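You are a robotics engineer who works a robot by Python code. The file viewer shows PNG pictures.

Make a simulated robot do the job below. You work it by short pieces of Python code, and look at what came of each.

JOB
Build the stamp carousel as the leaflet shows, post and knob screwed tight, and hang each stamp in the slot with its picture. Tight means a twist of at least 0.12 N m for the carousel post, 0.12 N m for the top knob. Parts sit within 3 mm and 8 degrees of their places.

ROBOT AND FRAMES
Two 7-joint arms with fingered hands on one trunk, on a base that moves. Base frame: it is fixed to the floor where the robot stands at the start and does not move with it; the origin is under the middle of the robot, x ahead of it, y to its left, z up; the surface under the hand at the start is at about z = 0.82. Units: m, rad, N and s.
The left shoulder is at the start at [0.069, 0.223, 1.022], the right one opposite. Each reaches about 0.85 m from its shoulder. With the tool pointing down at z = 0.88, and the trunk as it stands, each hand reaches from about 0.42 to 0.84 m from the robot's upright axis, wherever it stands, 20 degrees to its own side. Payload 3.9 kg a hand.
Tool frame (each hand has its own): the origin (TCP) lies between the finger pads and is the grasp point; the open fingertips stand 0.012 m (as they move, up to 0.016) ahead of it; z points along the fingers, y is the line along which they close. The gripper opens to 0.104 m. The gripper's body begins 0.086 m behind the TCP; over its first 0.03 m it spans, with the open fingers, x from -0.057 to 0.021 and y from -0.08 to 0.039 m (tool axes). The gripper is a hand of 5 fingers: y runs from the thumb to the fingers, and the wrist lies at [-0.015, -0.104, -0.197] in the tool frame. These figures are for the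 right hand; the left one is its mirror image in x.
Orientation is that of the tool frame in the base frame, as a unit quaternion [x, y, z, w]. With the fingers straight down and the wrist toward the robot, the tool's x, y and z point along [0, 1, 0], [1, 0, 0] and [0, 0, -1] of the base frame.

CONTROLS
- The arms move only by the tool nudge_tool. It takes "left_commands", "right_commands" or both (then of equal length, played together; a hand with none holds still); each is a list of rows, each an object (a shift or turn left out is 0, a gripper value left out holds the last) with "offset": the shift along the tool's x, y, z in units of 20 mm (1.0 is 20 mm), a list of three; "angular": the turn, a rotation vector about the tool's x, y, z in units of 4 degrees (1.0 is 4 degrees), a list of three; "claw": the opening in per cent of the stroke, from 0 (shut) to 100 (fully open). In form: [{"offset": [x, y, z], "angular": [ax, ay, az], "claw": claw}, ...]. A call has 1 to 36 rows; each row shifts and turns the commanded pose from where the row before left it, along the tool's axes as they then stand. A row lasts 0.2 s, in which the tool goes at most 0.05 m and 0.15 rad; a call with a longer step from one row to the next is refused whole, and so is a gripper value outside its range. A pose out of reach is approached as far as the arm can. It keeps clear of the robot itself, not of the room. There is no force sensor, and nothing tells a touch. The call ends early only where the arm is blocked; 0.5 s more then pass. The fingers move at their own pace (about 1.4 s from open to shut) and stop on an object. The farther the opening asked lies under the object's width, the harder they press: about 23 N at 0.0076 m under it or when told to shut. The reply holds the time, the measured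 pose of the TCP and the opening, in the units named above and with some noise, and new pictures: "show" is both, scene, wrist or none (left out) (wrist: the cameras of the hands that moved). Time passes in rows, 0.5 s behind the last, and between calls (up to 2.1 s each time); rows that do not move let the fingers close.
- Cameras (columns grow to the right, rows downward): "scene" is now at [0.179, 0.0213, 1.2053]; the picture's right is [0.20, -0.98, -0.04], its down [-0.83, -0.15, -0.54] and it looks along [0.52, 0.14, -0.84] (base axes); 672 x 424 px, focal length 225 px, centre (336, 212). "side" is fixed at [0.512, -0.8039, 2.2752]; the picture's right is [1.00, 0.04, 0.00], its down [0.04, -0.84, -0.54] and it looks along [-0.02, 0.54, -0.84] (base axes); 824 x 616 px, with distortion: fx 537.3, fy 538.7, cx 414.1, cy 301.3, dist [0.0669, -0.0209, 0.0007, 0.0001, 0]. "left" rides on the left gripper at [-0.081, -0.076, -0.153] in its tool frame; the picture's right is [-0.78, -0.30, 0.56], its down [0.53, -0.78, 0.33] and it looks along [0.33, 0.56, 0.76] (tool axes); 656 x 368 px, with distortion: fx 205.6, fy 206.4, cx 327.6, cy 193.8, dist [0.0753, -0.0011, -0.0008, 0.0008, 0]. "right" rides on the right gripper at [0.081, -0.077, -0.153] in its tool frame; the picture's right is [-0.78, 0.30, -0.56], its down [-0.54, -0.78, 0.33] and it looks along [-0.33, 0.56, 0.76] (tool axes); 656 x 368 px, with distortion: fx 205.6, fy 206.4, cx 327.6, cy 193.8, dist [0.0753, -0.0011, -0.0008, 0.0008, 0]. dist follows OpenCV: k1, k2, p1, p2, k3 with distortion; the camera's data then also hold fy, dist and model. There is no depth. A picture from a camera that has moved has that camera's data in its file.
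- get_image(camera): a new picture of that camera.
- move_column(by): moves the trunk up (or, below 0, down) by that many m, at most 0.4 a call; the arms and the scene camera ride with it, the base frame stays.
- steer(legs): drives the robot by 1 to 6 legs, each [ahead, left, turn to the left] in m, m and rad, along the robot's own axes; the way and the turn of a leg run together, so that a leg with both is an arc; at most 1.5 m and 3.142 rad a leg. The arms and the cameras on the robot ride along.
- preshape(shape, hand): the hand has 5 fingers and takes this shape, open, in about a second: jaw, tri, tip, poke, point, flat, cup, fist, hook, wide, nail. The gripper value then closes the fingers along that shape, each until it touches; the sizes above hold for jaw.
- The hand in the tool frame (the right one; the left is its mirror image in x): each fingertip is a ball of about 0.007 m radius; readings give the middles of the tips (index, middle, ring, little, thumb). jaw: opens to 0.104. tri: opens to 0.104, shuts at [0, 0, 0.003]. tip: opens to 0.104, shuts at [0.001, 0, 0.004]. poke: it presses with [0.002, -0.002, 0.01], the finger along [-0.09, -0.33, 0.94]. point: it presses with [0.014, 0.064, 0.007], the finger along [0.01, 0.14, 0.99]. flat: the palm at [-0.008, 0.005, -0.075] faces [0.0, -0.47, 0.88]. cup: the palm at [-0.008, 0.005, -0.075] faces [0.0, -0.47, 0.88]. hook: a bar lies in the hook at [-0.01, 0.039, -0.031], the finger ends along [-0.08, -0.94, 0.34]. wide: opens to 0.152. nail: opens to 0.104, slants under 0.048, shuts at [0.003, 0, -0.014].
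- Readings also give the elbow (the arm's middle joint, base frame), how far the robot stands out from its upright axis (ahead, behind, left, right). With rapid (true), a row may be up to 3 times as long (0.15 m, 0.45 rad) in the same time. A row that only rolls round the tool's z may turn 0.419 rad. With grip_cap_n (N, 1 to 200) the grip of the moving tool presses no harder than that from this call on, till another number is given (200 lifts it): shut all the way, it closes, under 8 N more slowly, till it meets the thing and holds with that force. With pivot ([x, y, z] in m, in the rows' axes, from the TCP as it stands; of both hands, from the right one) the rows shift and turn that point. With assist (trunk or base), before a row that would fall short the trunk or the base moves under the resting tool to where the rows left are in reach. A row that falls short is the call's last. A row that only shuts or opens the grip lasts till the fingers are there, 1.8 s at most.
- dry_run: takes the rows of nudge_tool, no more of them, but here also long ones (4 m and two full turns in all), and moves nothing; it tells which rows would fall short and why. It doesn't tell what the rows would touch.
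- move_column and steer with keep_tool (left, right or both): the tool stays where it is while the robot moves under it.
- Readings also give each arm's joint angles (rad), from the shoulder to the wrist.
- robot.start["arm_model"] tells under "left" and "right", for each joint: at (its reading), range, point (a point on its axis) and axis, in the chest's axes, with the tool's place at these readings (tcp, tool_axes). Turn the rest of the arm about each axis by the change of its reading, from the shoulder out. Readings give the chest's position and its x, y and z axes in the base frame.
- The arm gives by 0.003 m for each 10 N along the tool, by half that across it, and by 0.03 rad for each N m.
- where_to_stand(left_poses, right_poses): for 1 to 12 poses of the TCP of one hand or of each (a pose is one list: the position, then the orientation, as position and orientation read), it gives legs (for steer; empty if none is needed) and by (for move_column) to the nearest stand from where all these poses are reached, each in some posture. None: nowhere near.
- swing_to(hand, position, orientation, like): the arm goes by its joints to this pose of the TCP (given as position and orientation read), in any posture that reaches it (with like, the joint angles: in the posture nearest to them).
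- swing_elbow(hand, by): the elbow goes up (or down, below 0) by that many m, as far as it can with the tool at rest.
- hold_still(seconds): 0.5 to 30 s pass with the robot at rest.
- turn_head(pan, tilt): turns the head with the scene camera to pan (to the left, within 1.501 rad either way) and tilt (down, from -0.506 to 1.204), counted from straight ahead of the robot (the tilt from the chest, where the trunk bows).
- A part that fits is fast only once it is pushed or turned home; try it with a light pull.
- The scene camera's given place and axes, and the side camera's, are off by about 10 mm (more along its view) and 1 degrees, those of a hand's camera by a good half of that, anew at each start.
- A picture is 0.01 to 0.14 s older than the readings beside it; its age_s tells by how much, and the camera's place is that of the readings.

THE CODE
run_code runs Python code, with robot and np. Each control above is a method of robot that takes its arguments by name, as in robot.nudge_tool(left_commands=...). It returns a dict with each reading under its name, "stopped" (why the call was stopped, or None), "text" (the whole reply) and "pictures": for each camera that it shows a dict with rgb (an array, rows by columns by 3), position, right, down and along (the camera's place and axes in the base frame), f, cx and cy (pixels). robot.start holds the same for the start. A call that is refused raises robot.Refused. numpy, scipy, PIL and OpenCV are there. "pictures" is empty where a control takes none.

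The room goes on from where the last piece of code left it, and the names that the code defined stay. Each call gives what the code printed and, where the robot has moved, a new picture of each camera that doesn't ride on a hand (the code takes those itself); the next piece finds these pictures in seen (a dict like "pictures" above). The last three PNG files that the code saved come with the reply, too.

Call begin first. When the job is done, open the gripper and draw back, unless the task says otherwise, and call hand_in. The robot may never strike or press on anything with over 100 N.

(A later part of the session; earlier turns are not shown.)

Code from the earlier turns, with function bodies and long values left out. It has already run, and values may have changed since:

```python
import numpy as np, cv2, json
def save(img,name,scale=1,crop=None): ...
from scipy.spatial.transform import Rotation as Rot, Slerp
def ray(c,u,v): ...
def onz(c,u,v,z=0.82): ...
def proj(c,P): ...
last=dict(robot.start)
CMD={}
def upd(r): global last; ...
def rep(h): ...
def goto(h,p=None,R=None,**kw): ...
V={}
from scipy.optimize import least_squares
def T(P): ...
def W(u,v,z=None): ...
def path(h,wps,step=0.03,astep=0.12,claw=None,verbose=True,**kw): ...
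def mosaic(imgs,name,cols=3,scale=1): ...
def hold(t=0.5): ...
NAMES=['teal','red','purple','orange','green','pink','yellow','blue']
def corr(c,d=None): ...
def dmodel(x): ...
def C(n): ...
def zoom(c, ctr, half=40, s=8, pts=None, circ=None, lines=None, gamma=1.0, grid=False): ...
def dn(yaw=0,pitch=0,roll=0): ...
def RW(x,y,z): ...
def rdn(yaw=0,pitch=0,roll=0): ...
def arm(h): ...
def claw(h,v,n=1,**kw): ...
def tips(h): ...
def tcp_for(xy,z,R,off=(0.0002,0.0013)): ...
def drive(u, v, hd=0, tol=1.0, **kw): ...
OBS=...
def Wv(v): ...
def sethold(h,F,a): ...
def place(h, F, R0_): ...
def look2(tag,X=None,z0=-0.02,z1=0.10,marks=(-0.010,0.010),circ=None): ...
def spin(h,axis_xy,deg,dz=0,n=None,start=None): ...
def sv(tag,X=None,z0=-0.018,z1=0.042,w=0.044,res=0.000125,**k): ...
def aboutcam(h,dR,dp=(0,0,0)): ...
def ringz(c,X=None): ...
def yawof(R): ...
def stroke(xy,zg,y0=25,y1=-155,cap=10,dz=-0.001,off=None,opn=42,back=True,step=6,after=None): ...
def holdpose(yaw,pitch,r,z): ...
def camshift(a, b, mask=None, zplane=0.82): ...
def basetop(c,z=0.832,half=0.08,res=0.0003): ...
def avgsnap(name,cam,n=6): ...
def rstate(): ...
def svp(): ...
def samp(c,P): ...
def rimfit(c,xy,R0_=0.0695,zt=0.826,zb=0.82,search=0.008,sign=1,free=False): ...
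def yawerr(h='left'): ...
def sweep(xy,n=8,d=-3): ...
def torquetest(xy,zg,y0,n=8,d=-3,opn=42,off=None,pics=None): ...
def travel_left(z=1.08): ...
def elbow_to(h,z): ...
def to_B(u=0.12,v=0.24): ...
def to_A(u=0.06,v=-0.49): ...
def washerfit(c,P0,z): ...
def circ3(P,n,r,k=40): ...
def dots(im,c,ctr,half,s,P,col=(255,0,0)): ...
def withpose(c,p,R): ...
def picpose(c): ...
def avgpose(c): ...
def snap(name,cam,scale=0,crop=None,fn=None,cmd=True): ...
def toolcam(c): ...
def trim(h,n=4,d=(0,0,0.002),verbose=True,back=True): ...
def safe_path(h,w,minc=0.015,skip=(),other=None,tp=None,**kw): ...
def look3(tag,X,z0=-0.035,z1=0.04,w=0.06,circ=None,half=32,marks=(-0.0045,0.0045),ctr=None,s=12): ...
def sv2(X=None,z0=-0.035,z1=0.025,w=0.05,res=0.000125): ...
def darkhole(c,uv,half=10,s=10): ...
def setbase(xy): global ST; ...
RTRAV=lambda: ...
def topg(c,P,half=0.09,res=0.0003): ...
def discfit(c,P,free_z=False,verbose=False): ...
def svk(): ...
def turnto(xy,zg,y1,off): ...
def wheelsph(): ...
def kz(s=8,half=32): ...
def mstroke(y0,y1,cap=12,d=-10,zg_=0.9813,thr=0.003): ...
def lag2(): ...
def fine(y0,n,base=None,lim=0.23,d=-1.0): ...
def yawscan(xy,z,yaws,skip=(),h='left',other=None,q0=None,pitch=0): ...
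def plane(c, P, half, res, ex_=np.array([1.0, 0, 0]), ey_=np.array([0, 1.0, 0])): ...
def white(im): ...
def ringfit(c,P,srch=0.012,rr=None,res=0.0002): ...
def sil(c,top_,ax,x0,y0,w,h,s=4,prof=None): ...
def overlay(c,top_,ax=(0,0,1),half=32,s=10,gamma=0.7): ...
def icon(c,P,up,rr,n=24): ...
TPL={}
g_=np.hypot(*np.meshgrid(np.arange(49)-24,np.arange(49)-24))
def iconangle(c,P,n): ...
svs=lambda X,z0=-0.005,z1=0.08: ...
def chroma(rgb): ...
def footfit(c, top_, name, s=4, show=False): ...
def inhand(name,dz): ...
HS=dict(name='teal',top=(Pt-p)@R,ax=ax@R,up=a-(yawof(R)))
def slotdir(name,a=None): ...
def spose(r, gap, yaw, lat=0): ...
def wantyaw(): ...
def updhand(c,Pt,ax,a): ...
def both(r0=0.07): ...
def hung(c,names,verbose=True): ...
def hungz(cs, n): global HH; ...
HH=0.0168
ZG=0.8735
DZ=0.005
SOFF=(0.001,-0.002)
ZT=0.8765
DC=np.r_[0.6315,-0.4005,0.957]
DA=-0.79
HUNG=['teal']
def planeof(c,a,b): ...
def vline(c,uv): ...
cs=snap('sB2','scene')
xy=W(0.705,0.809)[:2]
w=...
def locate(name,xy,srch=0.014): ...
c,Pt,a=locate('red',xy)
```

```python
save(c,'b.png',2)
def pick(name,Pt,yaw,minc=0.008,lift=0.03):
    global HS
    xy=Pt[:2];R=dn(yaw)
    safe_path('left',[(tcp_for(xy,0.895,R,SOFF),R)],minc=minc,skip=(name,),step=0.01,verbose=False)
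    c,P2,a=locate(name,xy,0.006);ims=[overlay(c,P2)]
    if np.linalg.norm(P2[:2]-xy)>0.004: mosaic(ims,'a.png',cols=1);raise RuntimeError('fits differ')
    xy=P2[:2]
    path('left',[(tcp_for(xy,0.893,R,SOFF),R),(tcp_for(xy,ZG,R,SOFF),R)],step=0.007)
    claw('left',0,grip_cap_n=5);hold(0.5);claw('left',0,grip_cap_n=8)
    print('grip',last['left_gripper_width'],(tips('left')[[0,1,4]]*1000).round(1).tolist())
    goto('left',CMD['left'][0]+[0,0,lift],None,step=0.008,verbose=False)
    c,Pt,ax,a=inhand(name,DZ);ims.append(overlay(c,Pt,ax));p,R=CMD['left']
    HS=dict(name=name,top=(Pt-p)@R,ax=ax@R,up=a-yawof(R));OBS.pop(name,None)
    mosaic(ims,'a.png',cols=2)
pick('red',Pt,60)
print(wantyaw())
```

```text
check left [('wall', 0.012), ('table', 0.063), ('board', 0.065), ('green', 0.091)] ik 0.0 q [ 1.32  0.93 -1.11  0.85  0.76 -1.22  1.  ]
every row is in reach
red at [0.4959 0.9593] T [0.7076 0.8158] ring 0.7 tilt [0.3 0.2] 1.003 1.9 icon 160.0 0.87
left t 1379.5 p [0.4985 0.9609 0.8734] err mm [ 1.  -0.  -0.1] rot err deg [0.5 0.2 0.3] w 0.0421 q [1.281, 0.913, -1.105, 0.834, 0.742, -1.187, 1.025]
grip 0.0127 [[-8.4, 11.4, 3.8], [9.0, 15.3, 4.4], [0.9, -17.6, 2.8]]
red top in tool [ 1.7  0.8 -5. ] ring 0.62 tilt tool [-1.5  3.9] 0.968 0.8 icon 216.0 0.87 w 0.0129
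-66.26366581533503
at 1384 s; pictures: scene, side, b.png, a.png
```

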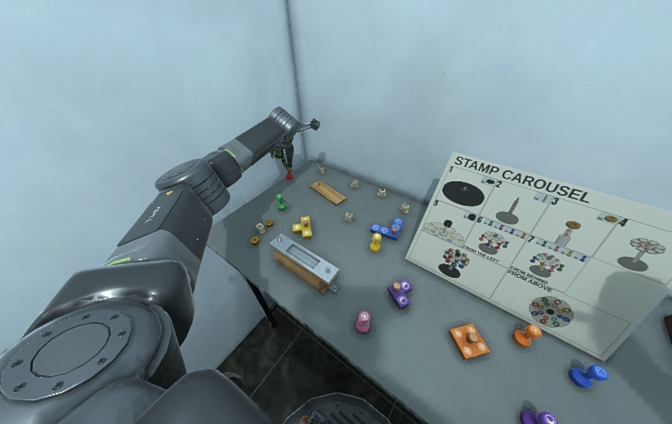

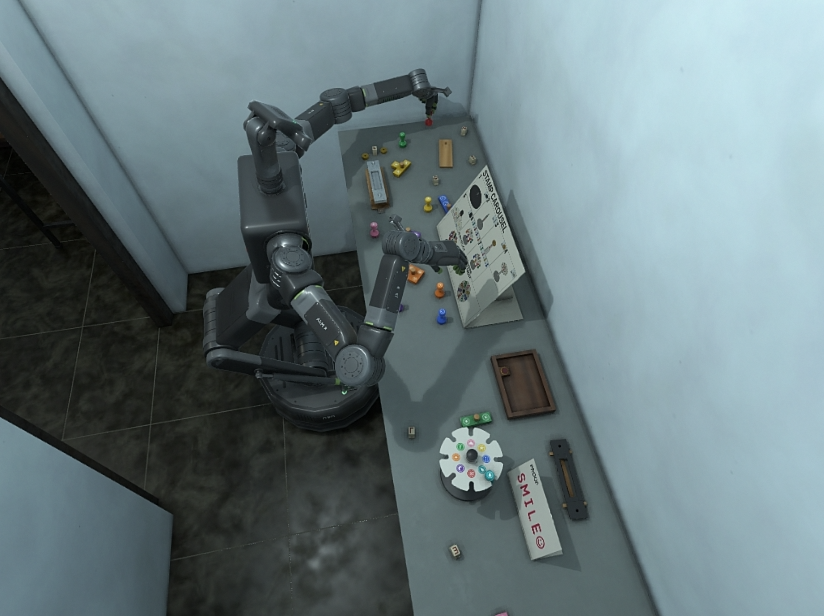

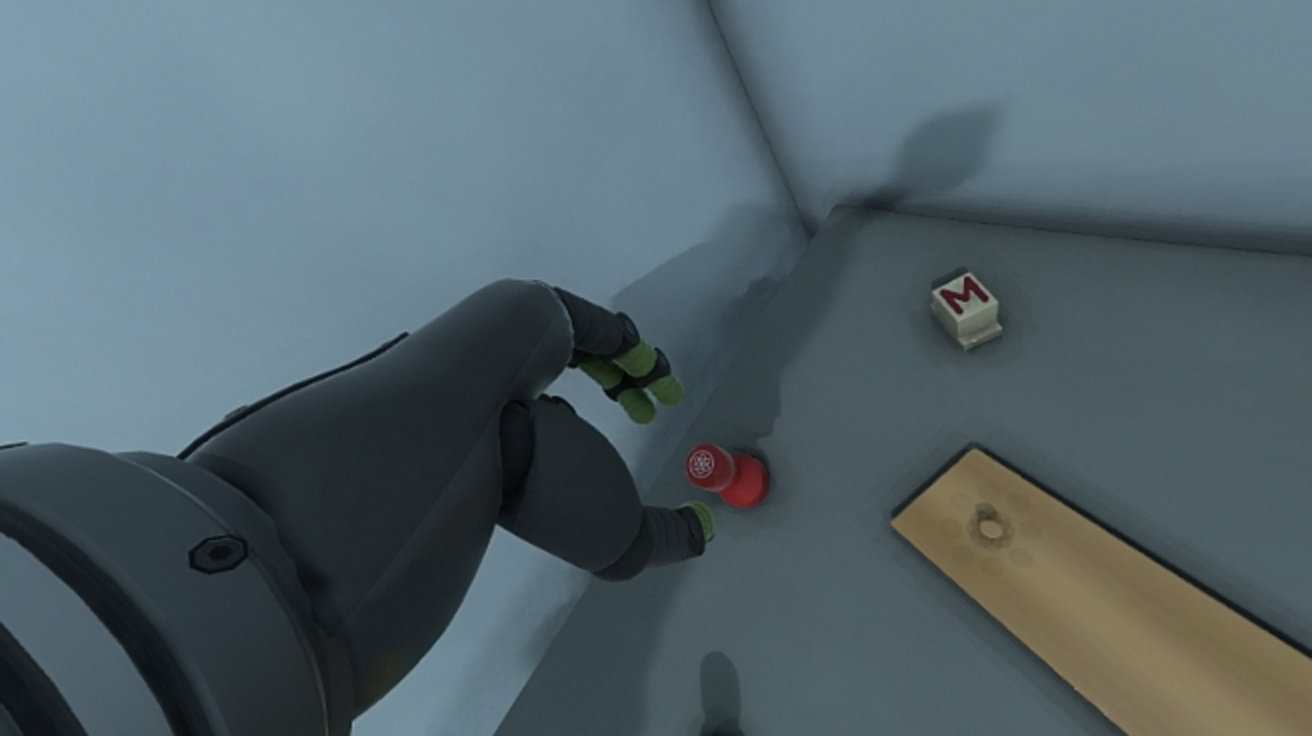

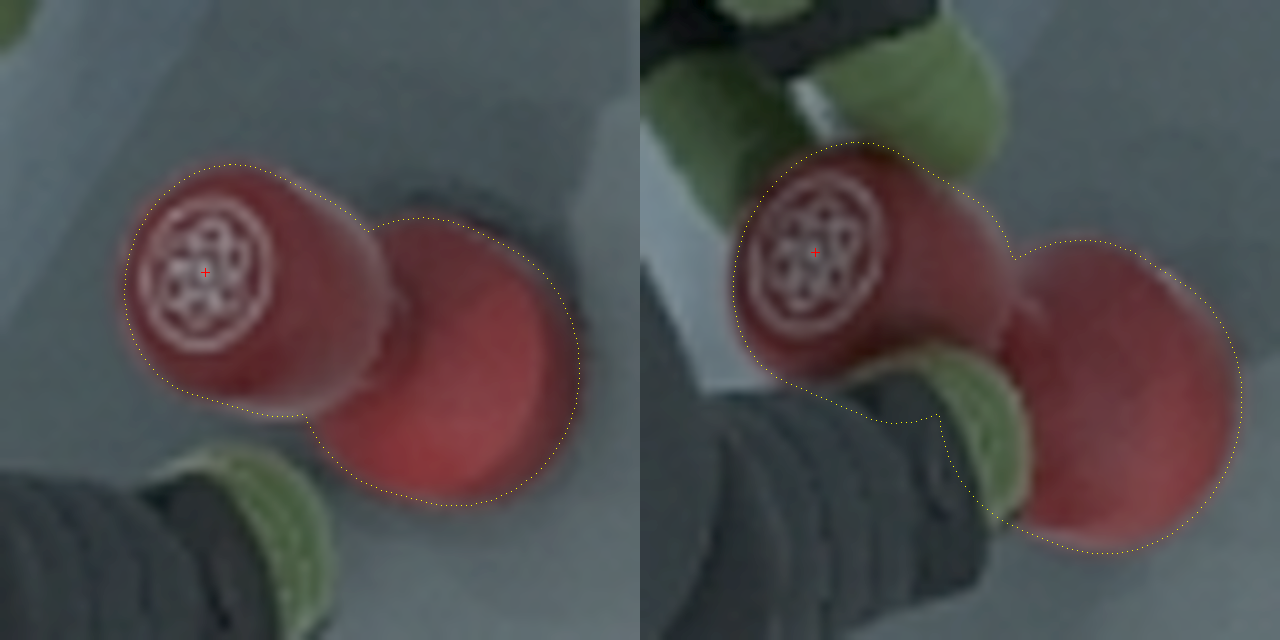

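```python
def travel_left():
    safe_path('left',[(RW(0.46,0.20,1.08),rdn(0))],minc=0.012,step=0.025,astep=0.1);elbow_to('left',1.10)
p,R=CMD['left']
safe_path('left',[(W(0.70,0.79,0.96),R),(W(0.66,0.66,1.03),dn(45))],minc=0.01,step=0.02,astep=0.1)
travel_left();inhand('red',DZ)
to_A();trim('left');c,Pt,ax,a=inhand('red',DZ)
save(overlay(c,Pt,ax),'a.png')
```

```text
check left [('wall', 0.015), ('table', 0.079), ('board', 0.081), ('green', 0.102)] ik 0.0001 q [ 1.43  1.08 -1.03  1.58  0.87 -1.67  1.09]
every row is in reach
left t 1386.6 p [0.486  0.7951 1.0281] err mm [-0.3 -1.6 -1.9] rot err deg [ 0.3 -0.1  0.3] w 0.0129 q [1.438, 1.079, -1.051, 1.593, 0.864, -1.669, 1.112]
check left [('wall', 0.113), ('leaflet', 0.165), ('yellowT', 0.17), ('green', 0.179)] ik 0.0 q [ 1.53  0.87 -0.99  2.09  1.16 -1.77  1.04]
every row is in reach
left t 1389.5 p [0.4688 0.5223 1.08  ] err mm [ 2.1 -0.7  0. ] rot err deg [0.1 0.3 0.2] w 0.0132 q [1.555, 0.852, -1.0, 2.079, 1.164, -1.778, 1.051]
left elbow [0.385 0.641 1.102] out [0.515, 0.387, 0.516, 0.598]
red top in tool [ 1.9  1.  -5. ] ring 0.65 tilt tool [-1.4  3.2] 0.974 0.8 icon 336.0 0.73 w 0.0124
robot [0.0505 0.0948] hd 0.61 None [] [0.514, 0.388, 0.515, 0.599] w 0.0124 0.0264
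robot [ 0.0537 -0.4629] hd 0.09 None [] [0.515, 0.388, 0.515, 0.6] w 0.0124 0.0264
robot [ 0.0622 -0.4862] hd -0.02 None [] [0.515, 0.387, 0.516, 0.598] w 0.0108 0.0264
trim left [-0.1  0.3 -2.6] [-0.04 -0.15  0.11]
red top in tool [ 1.9  0.5 -5. ] ring 0.57 tilt tool [0.2 3.1] 0.968 0.6 icon 158.0 0.84 w 0.0116
at 1402 s; pictures: scene, side, a.png
```

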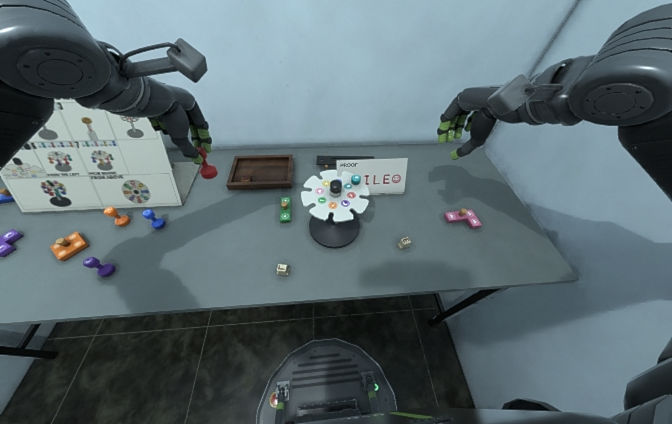

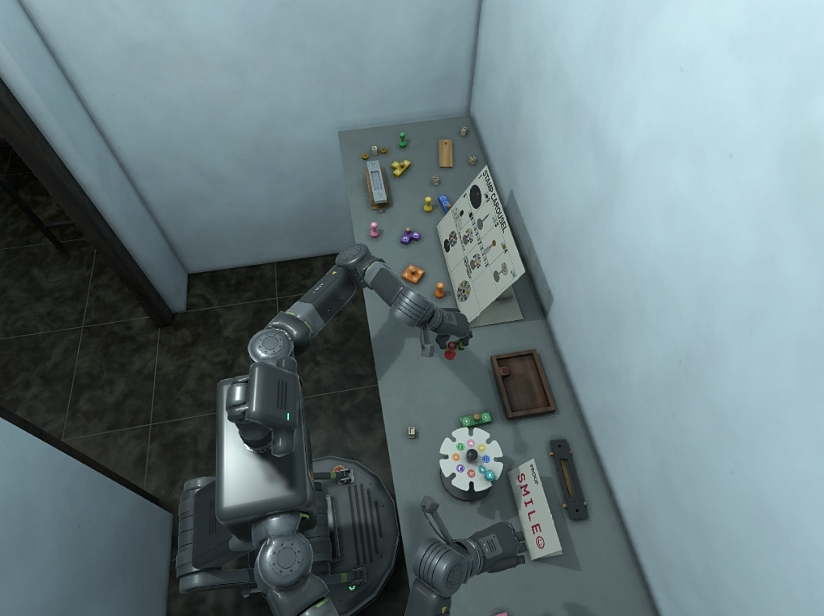

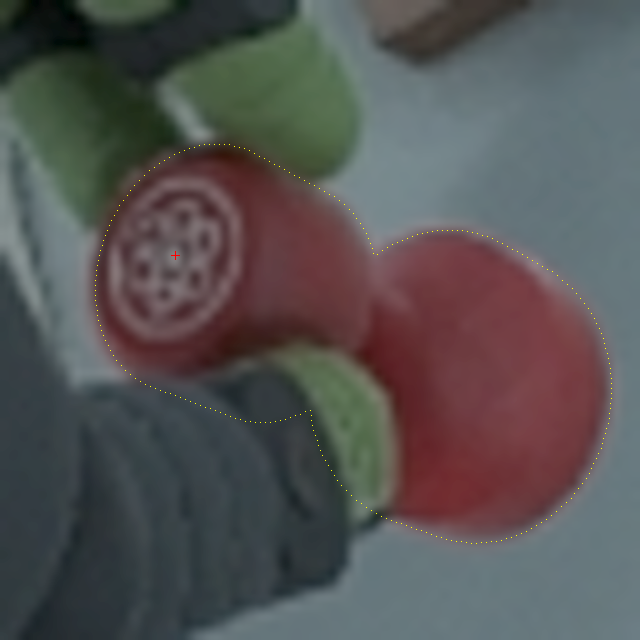

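```python
RTRAV=lambda:(RW(0.40,-0.36,1.10),rdn(-5,10))
try: safe_path('right',[RTRAV()],minc=0.04);arm('right')
except RuntimeError as e: print(e)
SYM=dict(red=60,orange=45,yellow=72)
def spose(r,gap,yaw,lat=0):
    d=slotdir(HS['name']);e=np.array([-d[1],d[0],0]);R0=dn(yaw)
    aw=R0@HS['ax'];k=np.cross(aw,[0,0,1.]);s=np.linalg.norm(k)
    R=(Rot.from_rotvec(k/s*np.arcsin(s)).as_matrix() if s>1e-9 else np.eye(3))@R0
    f=HS['top']-HS['ax']*(HH+0.003)
    return DC+d*r+e*lat+[0,0,gap-0.003]-R@f,R
def wantyaw(pref=-65):
    y=np.degrees(DA)+135-HS['up'];m=SYM.get(HS['name'],360)
    return pref+(y-pref+m/2)%m-m/2
def inhand(name,dz,tilt=True):
    # all in the tool frame (turned z-up), so that a tilted tool does not matter
    c=snap('h','left');Rf=dn(0);ct=corr(withpose(V['h'],np.zeros(3),Rf))
    Pt,sc=ringfit(ct,Rf@np.array([0.0015,-0.0005,-dz]),0.005);a,s=iconangle(ct,Pt,name)
    ax,k,f=footfit(ct,Pt,name) if tilt else (Rf@HS['ax'],0,0)
    print(name,'top in tool',(Pt@Rf*1000).round(1),'ring',round(sc,2),'tilt tool',np.degrees((ax@Rf)[:2]).round(1),k,f,'icon',a,s,'w',last['left_gripper_width'])
    return c,dict(name=name,top=Pt@Rf,ax=ax@Rf,up=a),overlay(ct,Pt,ax)
def redisc(c,minn=4):
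    global DC,DA
    ctr,a,ns,res=discfit(c,DC);print('disc',ctr.round(4),round(a,3),ns,res)
    if len(ns)>=minn and res<1.0: DC,DA=ctr,a;return True
    return False
def approach(yp):
    w=[(np.r_[spose(0.105,0.09,yp)[0][:2],1.07],spose(0.105,0.09,yp)[1])]
    safe_path('left',w,minc=0.02,step=0.025,astep=0.1);trim('left')
    redisc(snap('l','left'),3)
    safe_path('left',[spose(0.105,0.06,yp),spose(0.105,0.0045,yp)],minc=0.008,skip=('wheel','stud'),step=0.01);trim('left')
    c=snap('l','left');redisc(c,3);return c
def slotview(c,s=7):
    d=slotdir(HS['name']);p,R=CMD['left'];N=p+R@(HS['top']-HS['ax']*HH);N[2]=DC[2]
    return zoom(c,DC+d*0.065,(64,48),s,pts=[DC+d*0.06,N],circ=[(DC,0.078)])
c,HS,im=inhand('red',DZ);yp=wantyaw();print('yaw',yp)
c=approach(yp);c,H2,im=inhand('red',DZ)
mosaic([slotview(c),im],'a.png',cols=2)
```

```text
check right [('wall', 0.072), ('wheel', 0.169), ('card3', 0.192), ('card2', 0.207)] ik 0.0 q [ 1.28  1.51 -0.69  2.28  1.29 -1.44  0.83]
every row is in reach
right t 1403.6 p [ 0.6475 -0.7136  1.101 ] err mm [-0.5  0.2  1. ] rot err deg [ 0.2 -0.1  0.2] w 0.0264 q [1.26, 1.522, -0.668, 2.279, 1.302, -1.422, 0.82]
right elbow [ 0.118 -1.037  1.151] out [0.514, 0.387, 0.528, 0.619]
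red top in tool [ 2.1  0.9 -5. ] ring 0.6 tilt tool [-1.1  4.2] 0.966 0.5 icon 334.0 0.83 w 0.0119
yaw -64.26366581533503
check left [('stud', 0.072), ('wheel', 0.083), ('other', 0.1), ('card1', 0.175)] ik 0.0 q [ 1.51  0.08 -1.07  1.63  1.23 -1.38  0.35]
every row is in reach
left t 1407.1 p [ 0.6267 -0.5073  1.071 ] err mm [-2.3 -0.8  1. ] rot err deg [ 0.1  0.  -0. ] w 0.0131 q [1.515, 0.073, -1.07, 1.632, 1.234, -1.382, 0.349]
trim left [-0.3  0.2  1.3] [ 0.07 -0.   -0.05]
disc [ 0.6306 -0.4019  0.957 ] -0.791 ['blue', 'red', 'purple'] 0.25
check left [('other', 0.1), ('card2', 0.118), ('base', 0.125), ('dieE', 0.127)] ik 0.0001 q [ 1.33  0.12 -1.19  1.69  1.08 -1.24  0.34]
every row is in reach
left t 1413.0 p [ 0.6291 -0.5079  0.9727] err mm [ 1.1  0.  -0.6] rot err deg [ 0.1  0.  -0. ] w 0.0105 q [1.349, 0.124, -1.194, 1.691, 1.093, -1.243, 0.349]
trim left [-0.3  0.  -0.1] [ 0.07  0.01 -0.06]
disc [ 0.6306 -0.4026  0.957 ] -0.812 ['blue', 'red', 'purple'] 0.63
red top in tool [ 2.   0.5 -5. ] ring 0.59 tilt tool [-0.6  3.6] 0.969 0.9 icon 336.0 0.83 w 0.0105
at 1415 s; pictures: scene, side, a.png
```

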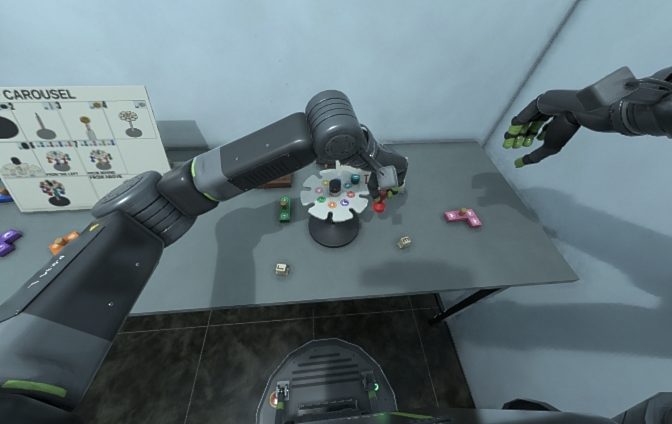

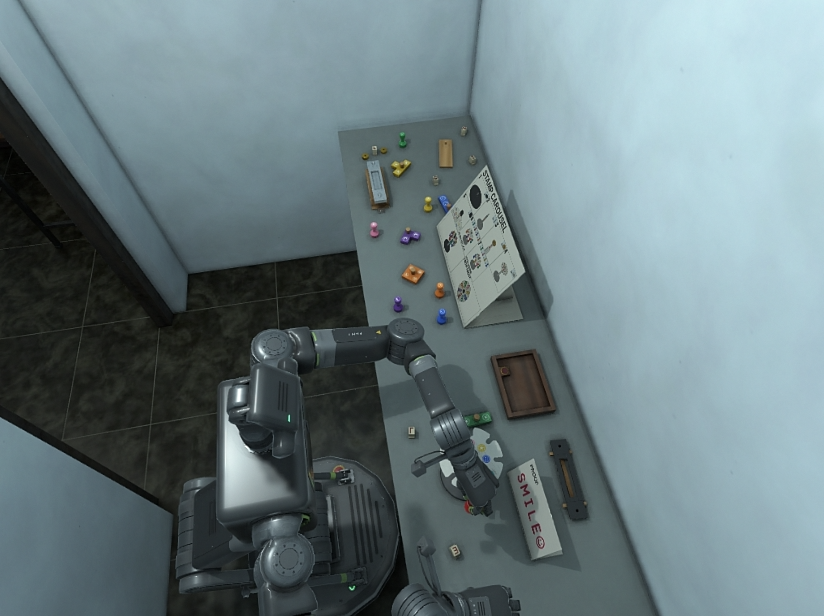

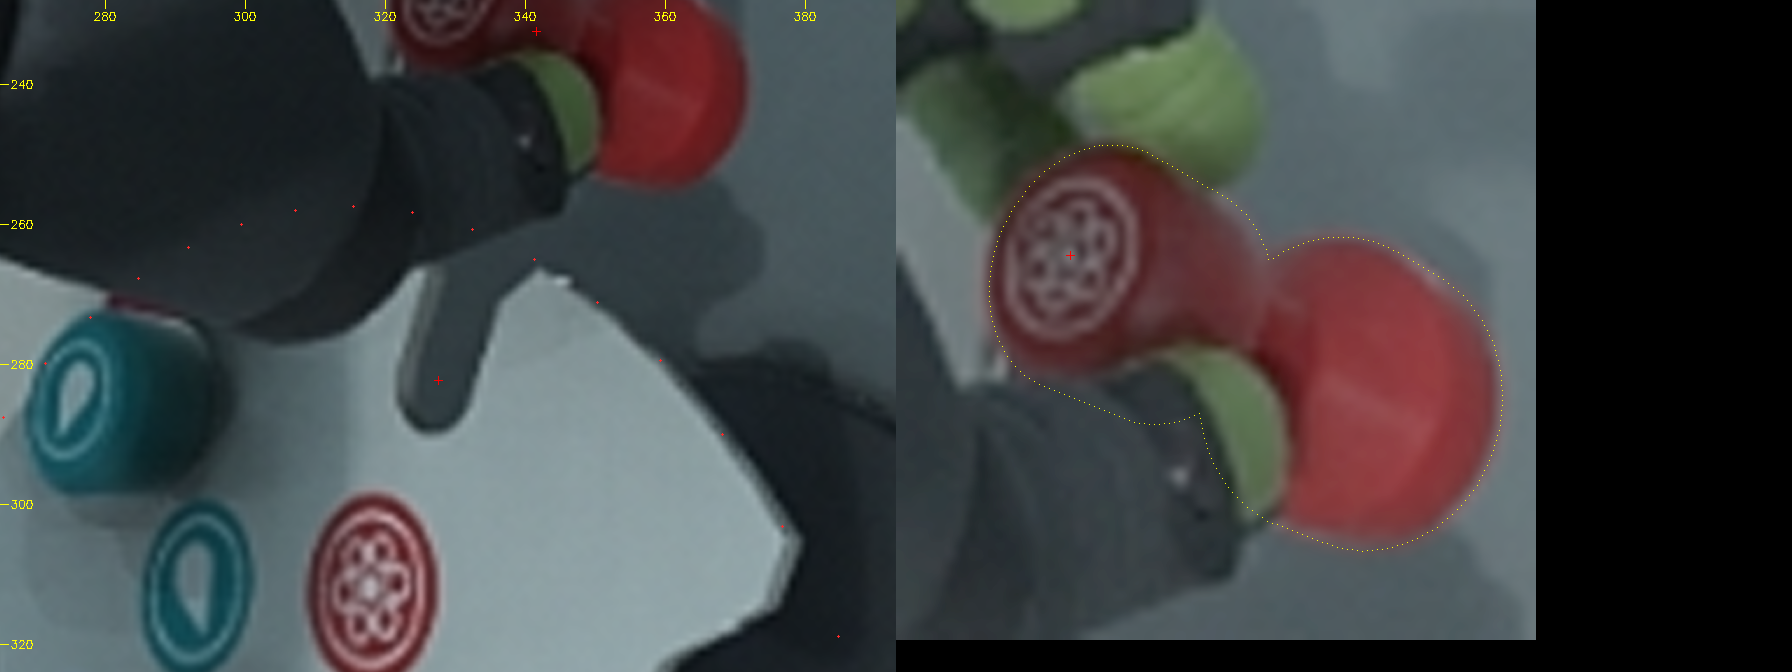

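```python
def discfit2(c,ctr=None,a=None,srch=0.003,thr=0.8):
    ctr=DC.copy() if ctr is None else ctr;a=DA if a is None else a;res=1.25*0.0077/24;m=(g_<20.5).astype(np.float32);obs={}
    H_,W_=c['rgb'].shape[:2]
    for k,n in enumerate(NAMES):
        an=a-k*np.pi/4;d=np.array([np.cos(an),np.sin(an),0]);P0=ctr+0.0369*d;u=-d;r=np.array([u[1],-u[0],0])
        uv=proj(c,P0)
        if not(14<uv[0]<W_-14 and 12<uv[1]<H_-12): continue
        im,_,_=plane(c,P0,24*res+srch,res,r,-u);g=white(im);t=white(TPL[n]);ns=(g.shape[0]-49)//2
        t0=(t-(t*m).sum()/m.sum())*m;t0/=np.sqrt((t0**2).sum())
        cc=lambda A,K:cv2.matchTemplate(A.astype(np.float32),K.astype(np.float32),cv2.TM_CCORR)
        s=cc(g,t0)/np.sqrt(np.maximum(cc(g*g,m)-cc(g,m)**2/m.sum(),1e-6))
        i,j=np.unravel_index(np.argmax(s),s.shape)
        if s[i,j]<thr or min(i,j)==0 or max(i,j)==s.shape[0]-1: continue
        dx=0.5*(s[i,j-1]-s[i,j+1])/(s[i,j-1]-2*s[i,j]+s[i,j+1]);dy=0.5*(s[i-1,j]-s[i+1,j])/(s[i-1,j]-2*s[i,j]+s[i+1,j])
        obs[n]=P0+r*(j+dx-ns)*res-u*(i+dy-ns)*res
    if len(obs)<2: return ctr,a,list(obs),9.
    f=lambda x:np.concatenate([(dmodel(np.r_[x[0],x[1],ctr[2],0.0369,x[2]])[n]-P)[:2] for n,P in obs.items()])*1000
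    s=least_squares(f,np.r_[ctr[:2],a],loss='soft_l1',f_scale=0.3,x_scale=[0.001,0.001,0.02])
    return np.r_[s.x[:2],ctr[2]],s.x[2],list(obs),round(float(np.abs(s.fun).max()),2)
for k in ('dA','dB','dC','hv5','hv-45','hv-96','l'): print(k,discfit2(C(k),DC,-0.79),'|',discfit(C(k),DC)[:2])
```

```text
dA (array([ 0.6317, -0.4013,  0.957 ]), np.float64(-0.7891632046624043), ['teal', 'red', 'purple', 'orange', 'green', 'pink'], 0.11) | (array([ 0.6317, -0.4013,  0.957 ]), np.float64(-0.790865751867976))
dB (array([ 0.6308, -0.401 ,  0.957 ]), np.float64(-0.7870695321537873), ['teal', 'red', 'purple', 'orange', 'green', 'pink', 'yellow'], 0.09) | (array([ 0.6308, -0.401 ,  0.957 ]), np.float64(-0.7872812617830611))
dC (array([ 0.6313, -0.401 ,  0.957 ]), np.float64(-0.7861263497875316), ['teal', 'red', 'purple', 'orange', 'blue'], 0.23) | (array([ 0.6313, -0.4011,  0.957 ]), np.float64(-0.7883522727998376))
hv5 (array([ 0.6324, -0.4007,  0.957 ]), np.float64(-0.7922392398736422), ['teal', 'red', 'purple', 'orange', 'blue'], 0.22) | (array([ 0.6323, -0.4007,  0.957 ]), np.float64(-0.7920563042870157))
hv-45 (array([ 0.631 , -0.4008,  0.957 ]), np.float64(-0.7869769929991759), ['teal', 'red', 'purple', 'orange', 'green', 'pink', 'yellow'], 0.4) | (array([ 0.631 , -0.4008,  0.957 ]), np.float64(-0.786340425844493))
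hv-96 (array([ 0.6322, -0.4002,  0.957 ]), np.float64(-0.790071183381338), ['orange', 'pink'], 0.05) | (array([ 0.6321, -0.4002,  0.957 ]), np.float64(-0.7910247200971803))
l (array([ 0.6299, -0.402 ,  0.957 ]), np.float64(-0.7890684286743699), ['teal', 'red', 'purple'], 0.29) | (array([ 0.6306, -0.4026,  0.957 ]), np.float64(-0.8120074497665328))
at 1415 s; pictures: none, as the robot has not moved
```

```python
def redisc(c,minn=3):
    global DC,DA
    ctr,a,ns,res=discfit2(c,thr=0.75)
    if len(ns)<3: 
        ctr,a,ns,res=discfit(c,DC);print('(colour fit)',end=' ');res=res if len(ns)>3 else 9
    print('disc',ctr[:2].round(4),round(a,3),ns,res)
    if len(ns)>=minn and res<0.8: DC,DA=ctr,a;return True
    return False
def insert(yp):
    global HS
    n=HS['name'];ims=[]
    redisc(snap('l','left'));HS=inhand(n,DZ)[1]
    path('left',[spose(0.10,0.0045,yp),spose(0.086,0.0045,yp)],step=0.006,verbose=False)
    redisc(snap('l','left'));ims.append(slotview(C('l')))
    goto('left',*spose(0.0655,0.0045,yp),step=0.003)
    t0=HS['top'].copy();c,H2,_=inhand(n,DZ,False);d0=DC.copy();ok=redisc(c);ims.append(slotview(c))
    if np.linalg.norm(H2['top']-t0)>0.0015 or np.linalg.norm(DC-d0)>0.0025: mosaic(ims,'a.png',cols=2);raise RuntimeError('something moved')
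    HS['top']=H2['top']
    path('left',[spose(0.0600,0.003,yp),spose(0.0600,0.0007,yp)],step=0.0015)
    c,H2,_=inhand(n,DZ,False);redisc(c);ims.append(slotview(c))
    claw('left',18);claw('left',30)
    goto('left',CMD['left'][0]+[0,0,0.004],None,step=0.002,verbose=False)
    goto('left',CMD['left'][0]+[0,0,0.036],None,step=0.008,verbose=False)
    HUNG.append(n);c=snap('l','left');redisc(c);ims.append(slotview(c));mosaic(ims,'a.png',cols=2)
    return c
def hung(c,names,verbose=True):
    ctr,a,ns,res=discfit2(c,thr=0.75);o={}
    if len(ns)<3: ctr,a,ns,res=discfit(c,DC)
    for n in names:
        d=slotdir(n,a);e=np.array([-d[1],d[0],0]);Pt,sc=ringfit(c,ctr+d*0.0605+[0,0,0.0165],0.007);ia,s=iconangle(c,Pt,n);m=SYM.get(n,360)
        o[n]=((Pt-ctr)@d*1000,(Pt-ctr)@e*1000,(ia-np.degrees(a)-135+m/2)%m-m/2,sc,s)
        if verbose and s>0.6: print('  ',n,'r %.1f lat %.1f turn %.0f ring %.2f match %.2f'%o[n])
    if verbose: print('disc',ctr.round(4),round(a,3),len(ns),res)
    return o
c=insert(yp);hung(c,HUNG)
```

```text
disc [ 0.6299 -0.402 ] -0.789 ['teal', 'red', 'purple'] 0.28
red top in tool [ 2.   0.6 -5. ] ring 0.59 tilt tool [-0.6  3.6] 0.966 0.8 icon 336.0 0.83 w 0.0105
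disc [ 0.6304 -0.4022] -0.789 ['teal', 'red', 'purple'] 0.12
left t 1418.3 p [ 0.6299 -0.4693  0.9734] err mm [ 1.5 -0.5  0.1] rot err deg [-0.2  0.2 -0. ] w 0.0108 q [1.337, 0.22, -1.164, 1.74, 1.138, -1.253, 0.293]
red top in tool [ 1.6  0.2 -5. ] ring 0.65 tilt tool [-0.6  3.6] 0 0 icon 156.0 0.84 w 0.0108
(colour fit) disc [ 0.6301 -0.402 ] -0.79 ['purple', 'orange'] 9
left t 1419.8 p [ 0.6285 -0.4627  0.9693] err mm [-0.5  0.7 -0.2] rot err deg [-0.2  0.2 -0. ] w 0.0125 q [1.328, 0.236, -1.164, 1.747, 1.14, -1.248, 0.283]
red top in tool [ 2.5  0.8 -5. ] ring 0.66 tilt tool [-0.6  3.6] 0 0 icon 156.0 0.85 w 0.0125
(colour fit) disc [ 0.6302 -0.4026] -0.788 ['pink', 'purple', 'green', 'orange'] 2.57
disc [ 0.6313 -0.4015] -0.791 ['purple', 'orange', 'green', 'pink'] 0.6
   red r 60.3 lat 0.2 turn 4 ring 0.57 match 0.71
disc [ 0.6313 -0.4016  0.957 ] -0.791 4 0.58
at 1424 s; pictures: scene, side, a.png
```

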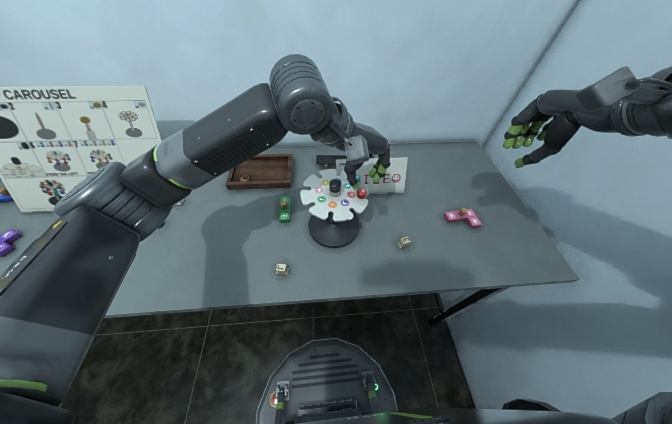

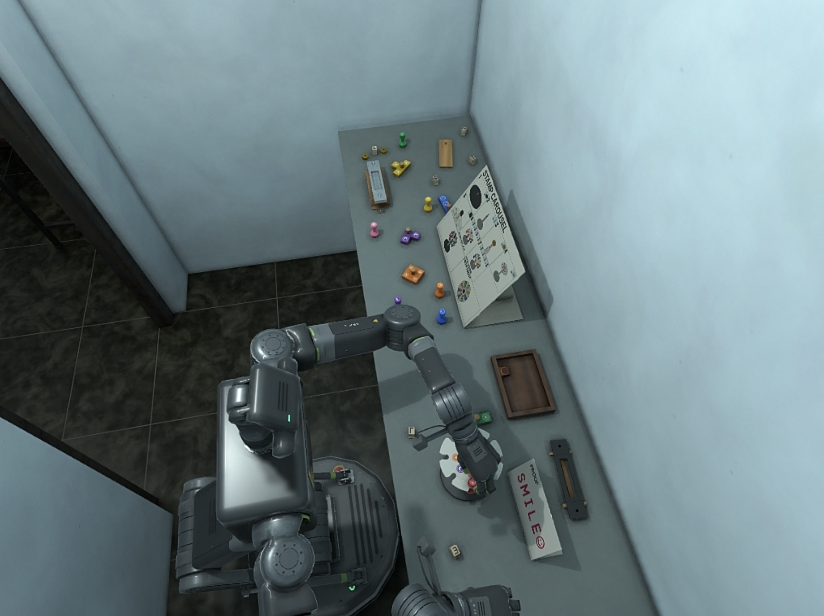

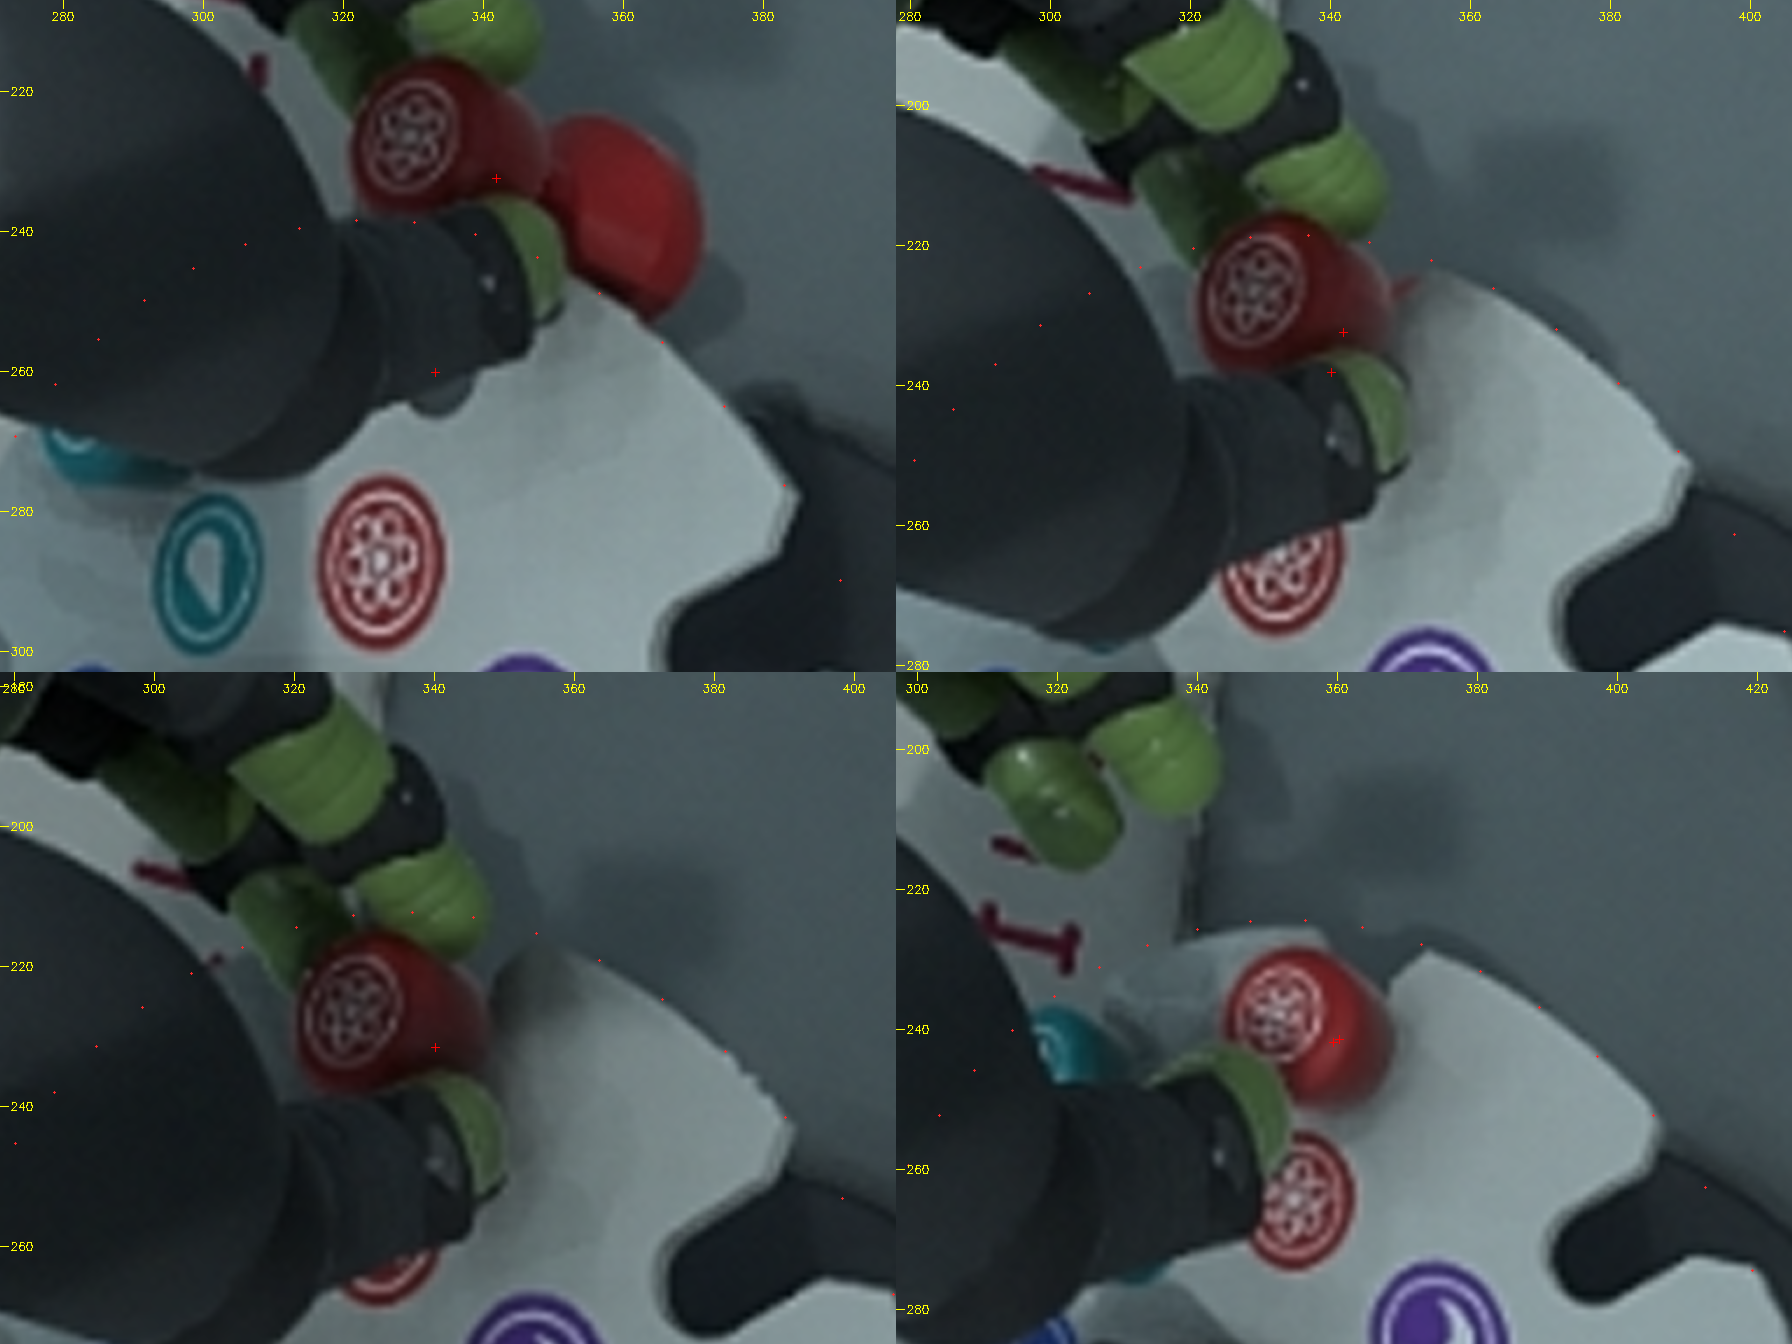

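```python
def hover(name,yaw,z=0.915,minc=0.015):
    xy=W(*OBS[name][:2])[:2];R=dn(yaw);p=CMD['left'][0]
    w=[(np.r_[p[:2],max(p[2],1.05)],None),(tcp_for(xy,1.03,R,SOFF),R),(tcp_for(xy,z,R,SOFF),R)]
    claw('left',44)
    safe_path('left',w,minc=minc,skip=(name,),step=0.025,astep=0.11);arm('left');trim('left')
    c,Pt,a=locate(name,xy,0.018);t=T(Pt);OBS[name]=(t[0],t[1],0.018,0.878)
    mosaic([overlay(c,Pt),cv2.resize(c['rgb'],None,fx=1.74,fy=1.74)[:,:1100]],'b.png',cols=2) if False else save(np.concatenate([overlay(c,Pt),cv2.resize(c['rgb'],(1141,640))],1),'b.png')
    m=SYM.get(name,360);d=(np.degrees(DA)+135-a+m/2)%m-m/2;print('turn needed',round(d),'mod',m)
    return Pt,d
def pick(name,Pt,yaw,minc=0.008,lift=0.03):
    global HS
    xy=Pt[:2];R=dn(yaw);y0=yawof(CMD['left'][1]);y0=y0-360 if y0>150 else y0;z0=CMD['left'][0][2]
    w=[(tcp_for(xy,z0,dn(k),SOFF),dn(k)) for k in np.linspace(y0,yaw,int(abs(yaw-y0)/30)+2)[1:]]
    safe_path('left',w+[(tcp_for(xy,0.895,R,SOFF),R)],minc=minc,skip=(name,),step=0.01,astep=0.11,verbose=False)
    if abs(yaw-y0)>20: trim('left')
    c,P2,a=locate(name,xy,0.006);ims=[overlay(c,P2)]
    if np.linalg.norm(P2[:2]-xy)>0.004: mosaic(ims,'a.png',cols=1);raise RuntimeError('fits differ')
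    xy=P2[:2]
    safe_path('left',[(tcp_for(xy,0.893,R,SOFF),R),(tcp_for(xy,ZG,R,SOFF),R)],minc=minc,skip=(name,),step=0.007)
    claw('left',0,grip_cap_n=5);hold(0.5);claw('left',0,grip_cap_n=8)
    print('grip',last['left_gripper_width'],(tips('left')[[0,1,4]]*1000).round(1).tolist())
    goto('left',CMD['left'][0]+[0,0,lift],None,step=0.008,verbose=False)
    c,HS,im=inhand(name,DZ);ims.append(im);OBS.pop(name,None)
    mosaic(ims,'a.png',cols=2);print('place yaw',wantyaw())
t_=T(np.array((0.424,0.109)));OBS['purple']=(t_[0],t_[1],0.018,0.878)
for n,xy in dict(blue=(0.563,0.069),orange=(0.554,0.168)).items():
    t_=T(np.array(xy));OBS[n]=(t_[0],t_[1],0.02,0.878)
Pt,d=hover('purple',10)
tp=tips('left')
yawscan(Pt,ZG,range(10,130,20),skip=('purple',));yawscan(Pt,ZG,range(-10,-150,-20),skip=('purple',))
```

```text
check left [('wheel', 0.027), ('stud', 0.029), ('orangeT', 0.082), ('table', 0.084)] ik 0.0 q [ 0.93  1.83 -1.12  2.03  1.24 -0.72  0.63]
every row is in reach
left t 1432.3 p [0.425  0.1105 0.9153] err mm [-1.2  1.6  0.3] rot err deg [ 0.1 -0.1  0.1] w 0.0462 q [0.979, 1.817, -1.15, 2.046, 1.222, -0.749, 0.644]
left elbow [0.047 0.06  1.192] out [0.45, 0.389, 0.608, 0.618]
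trim left [-0.  -0.1 -1.6] [0.12 0.01 0.15]
purple at [0.4194 0.1054] T [0.4324 0.0038] ring 0.62 tilt [-0.3 -0.4] 1.008 2.8 icon 102.0 0.96
turn needed -12 mod 360
10 ik 0.0 [('table', 0.042), ('orangeT', 0.07), ('orange', 0.082)] [ 0.9  1.8 -1.3  2.   1.1 -0.6  0.7]
30 ik 0.0 [('table', 0.042), ('orangeT', 0.063), ('orange', 0.084)] [ 1.   1.7 -1.3  2.1  0.8 -0.9  1.3]
50 ik 0.0 [('table', 0.042), ('orangeT', 0.061), ('orange', 0.089)] [ 1.   1.6 -1.2  2.1  0.8 -1.3  1.6]
70 ik 0.0 [('table', 0.042), ('orangeT', 0.062), ('orange', 0.098)] [ 1.   1.5 -1.2  2.1  0.8 -1.6  1.9]
90 ik 0.0 [('table', 0.042), ('orangeT', 0.063), ('blue', 0.104)] [ 1.1  1.4 -1.2  2.   0.9 -1.8  2.1]
110 ik 0.0 [('table', 0.042), ('orangeT', 0.068), ('blue', 0.092)] [ 1.2  1.3 -1.3  1.9  1.  -2.   2.4]
-10 ik 0.0 [('table', 0.042), ('orangeT', 0.074), ('orange', 0.082)] [ 0.9  1.8 -1.2  1.9  1.6 -0.5 -0.1]
-30 ik 0.0 [('table', 0.042), ('orangeT', 0.081), ('blue', 0.082)] [ 1.   1.7 -1.3  1.8  2.1 -0.7 -0.8]
-50 ik 0.0 [('table', 0.042), ('blue', 0.082), ('orange', 0.082)] [ 1.1  1.7 -1.3  1.6  2.2 -1.  -1.2]
-70 ik 0.0 [('table', 0.042), ('orangeT', 0.072), ('blue', 0.084)] [ 1.1  1.5 -1.2  1.5  2.2 -1.2 -1.5]
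-90 ik 0.0 [('table', 0.042), ('orangeT', 0.064), ('blue', 0.082)] [ 1.1  1.4 -1.2  1.3  2.2 -1.5 -1.8]
-110 ik 0.0 [('table', 0.042), ('orangeT', 0.059), ('blue', 0.088)] [ 1.2  1.3 -1.2  1.2  2.1 -1.7 -2. ]
-130 ik 0.0 [('table', 0.042), ('orangeT', 0.06), ('orange', 0.091)] [ 1.2  1.2 -1.2  1.2  1.9 -1.9 -2.3]
at 1435 s; pictures: scene, side, b.png
```

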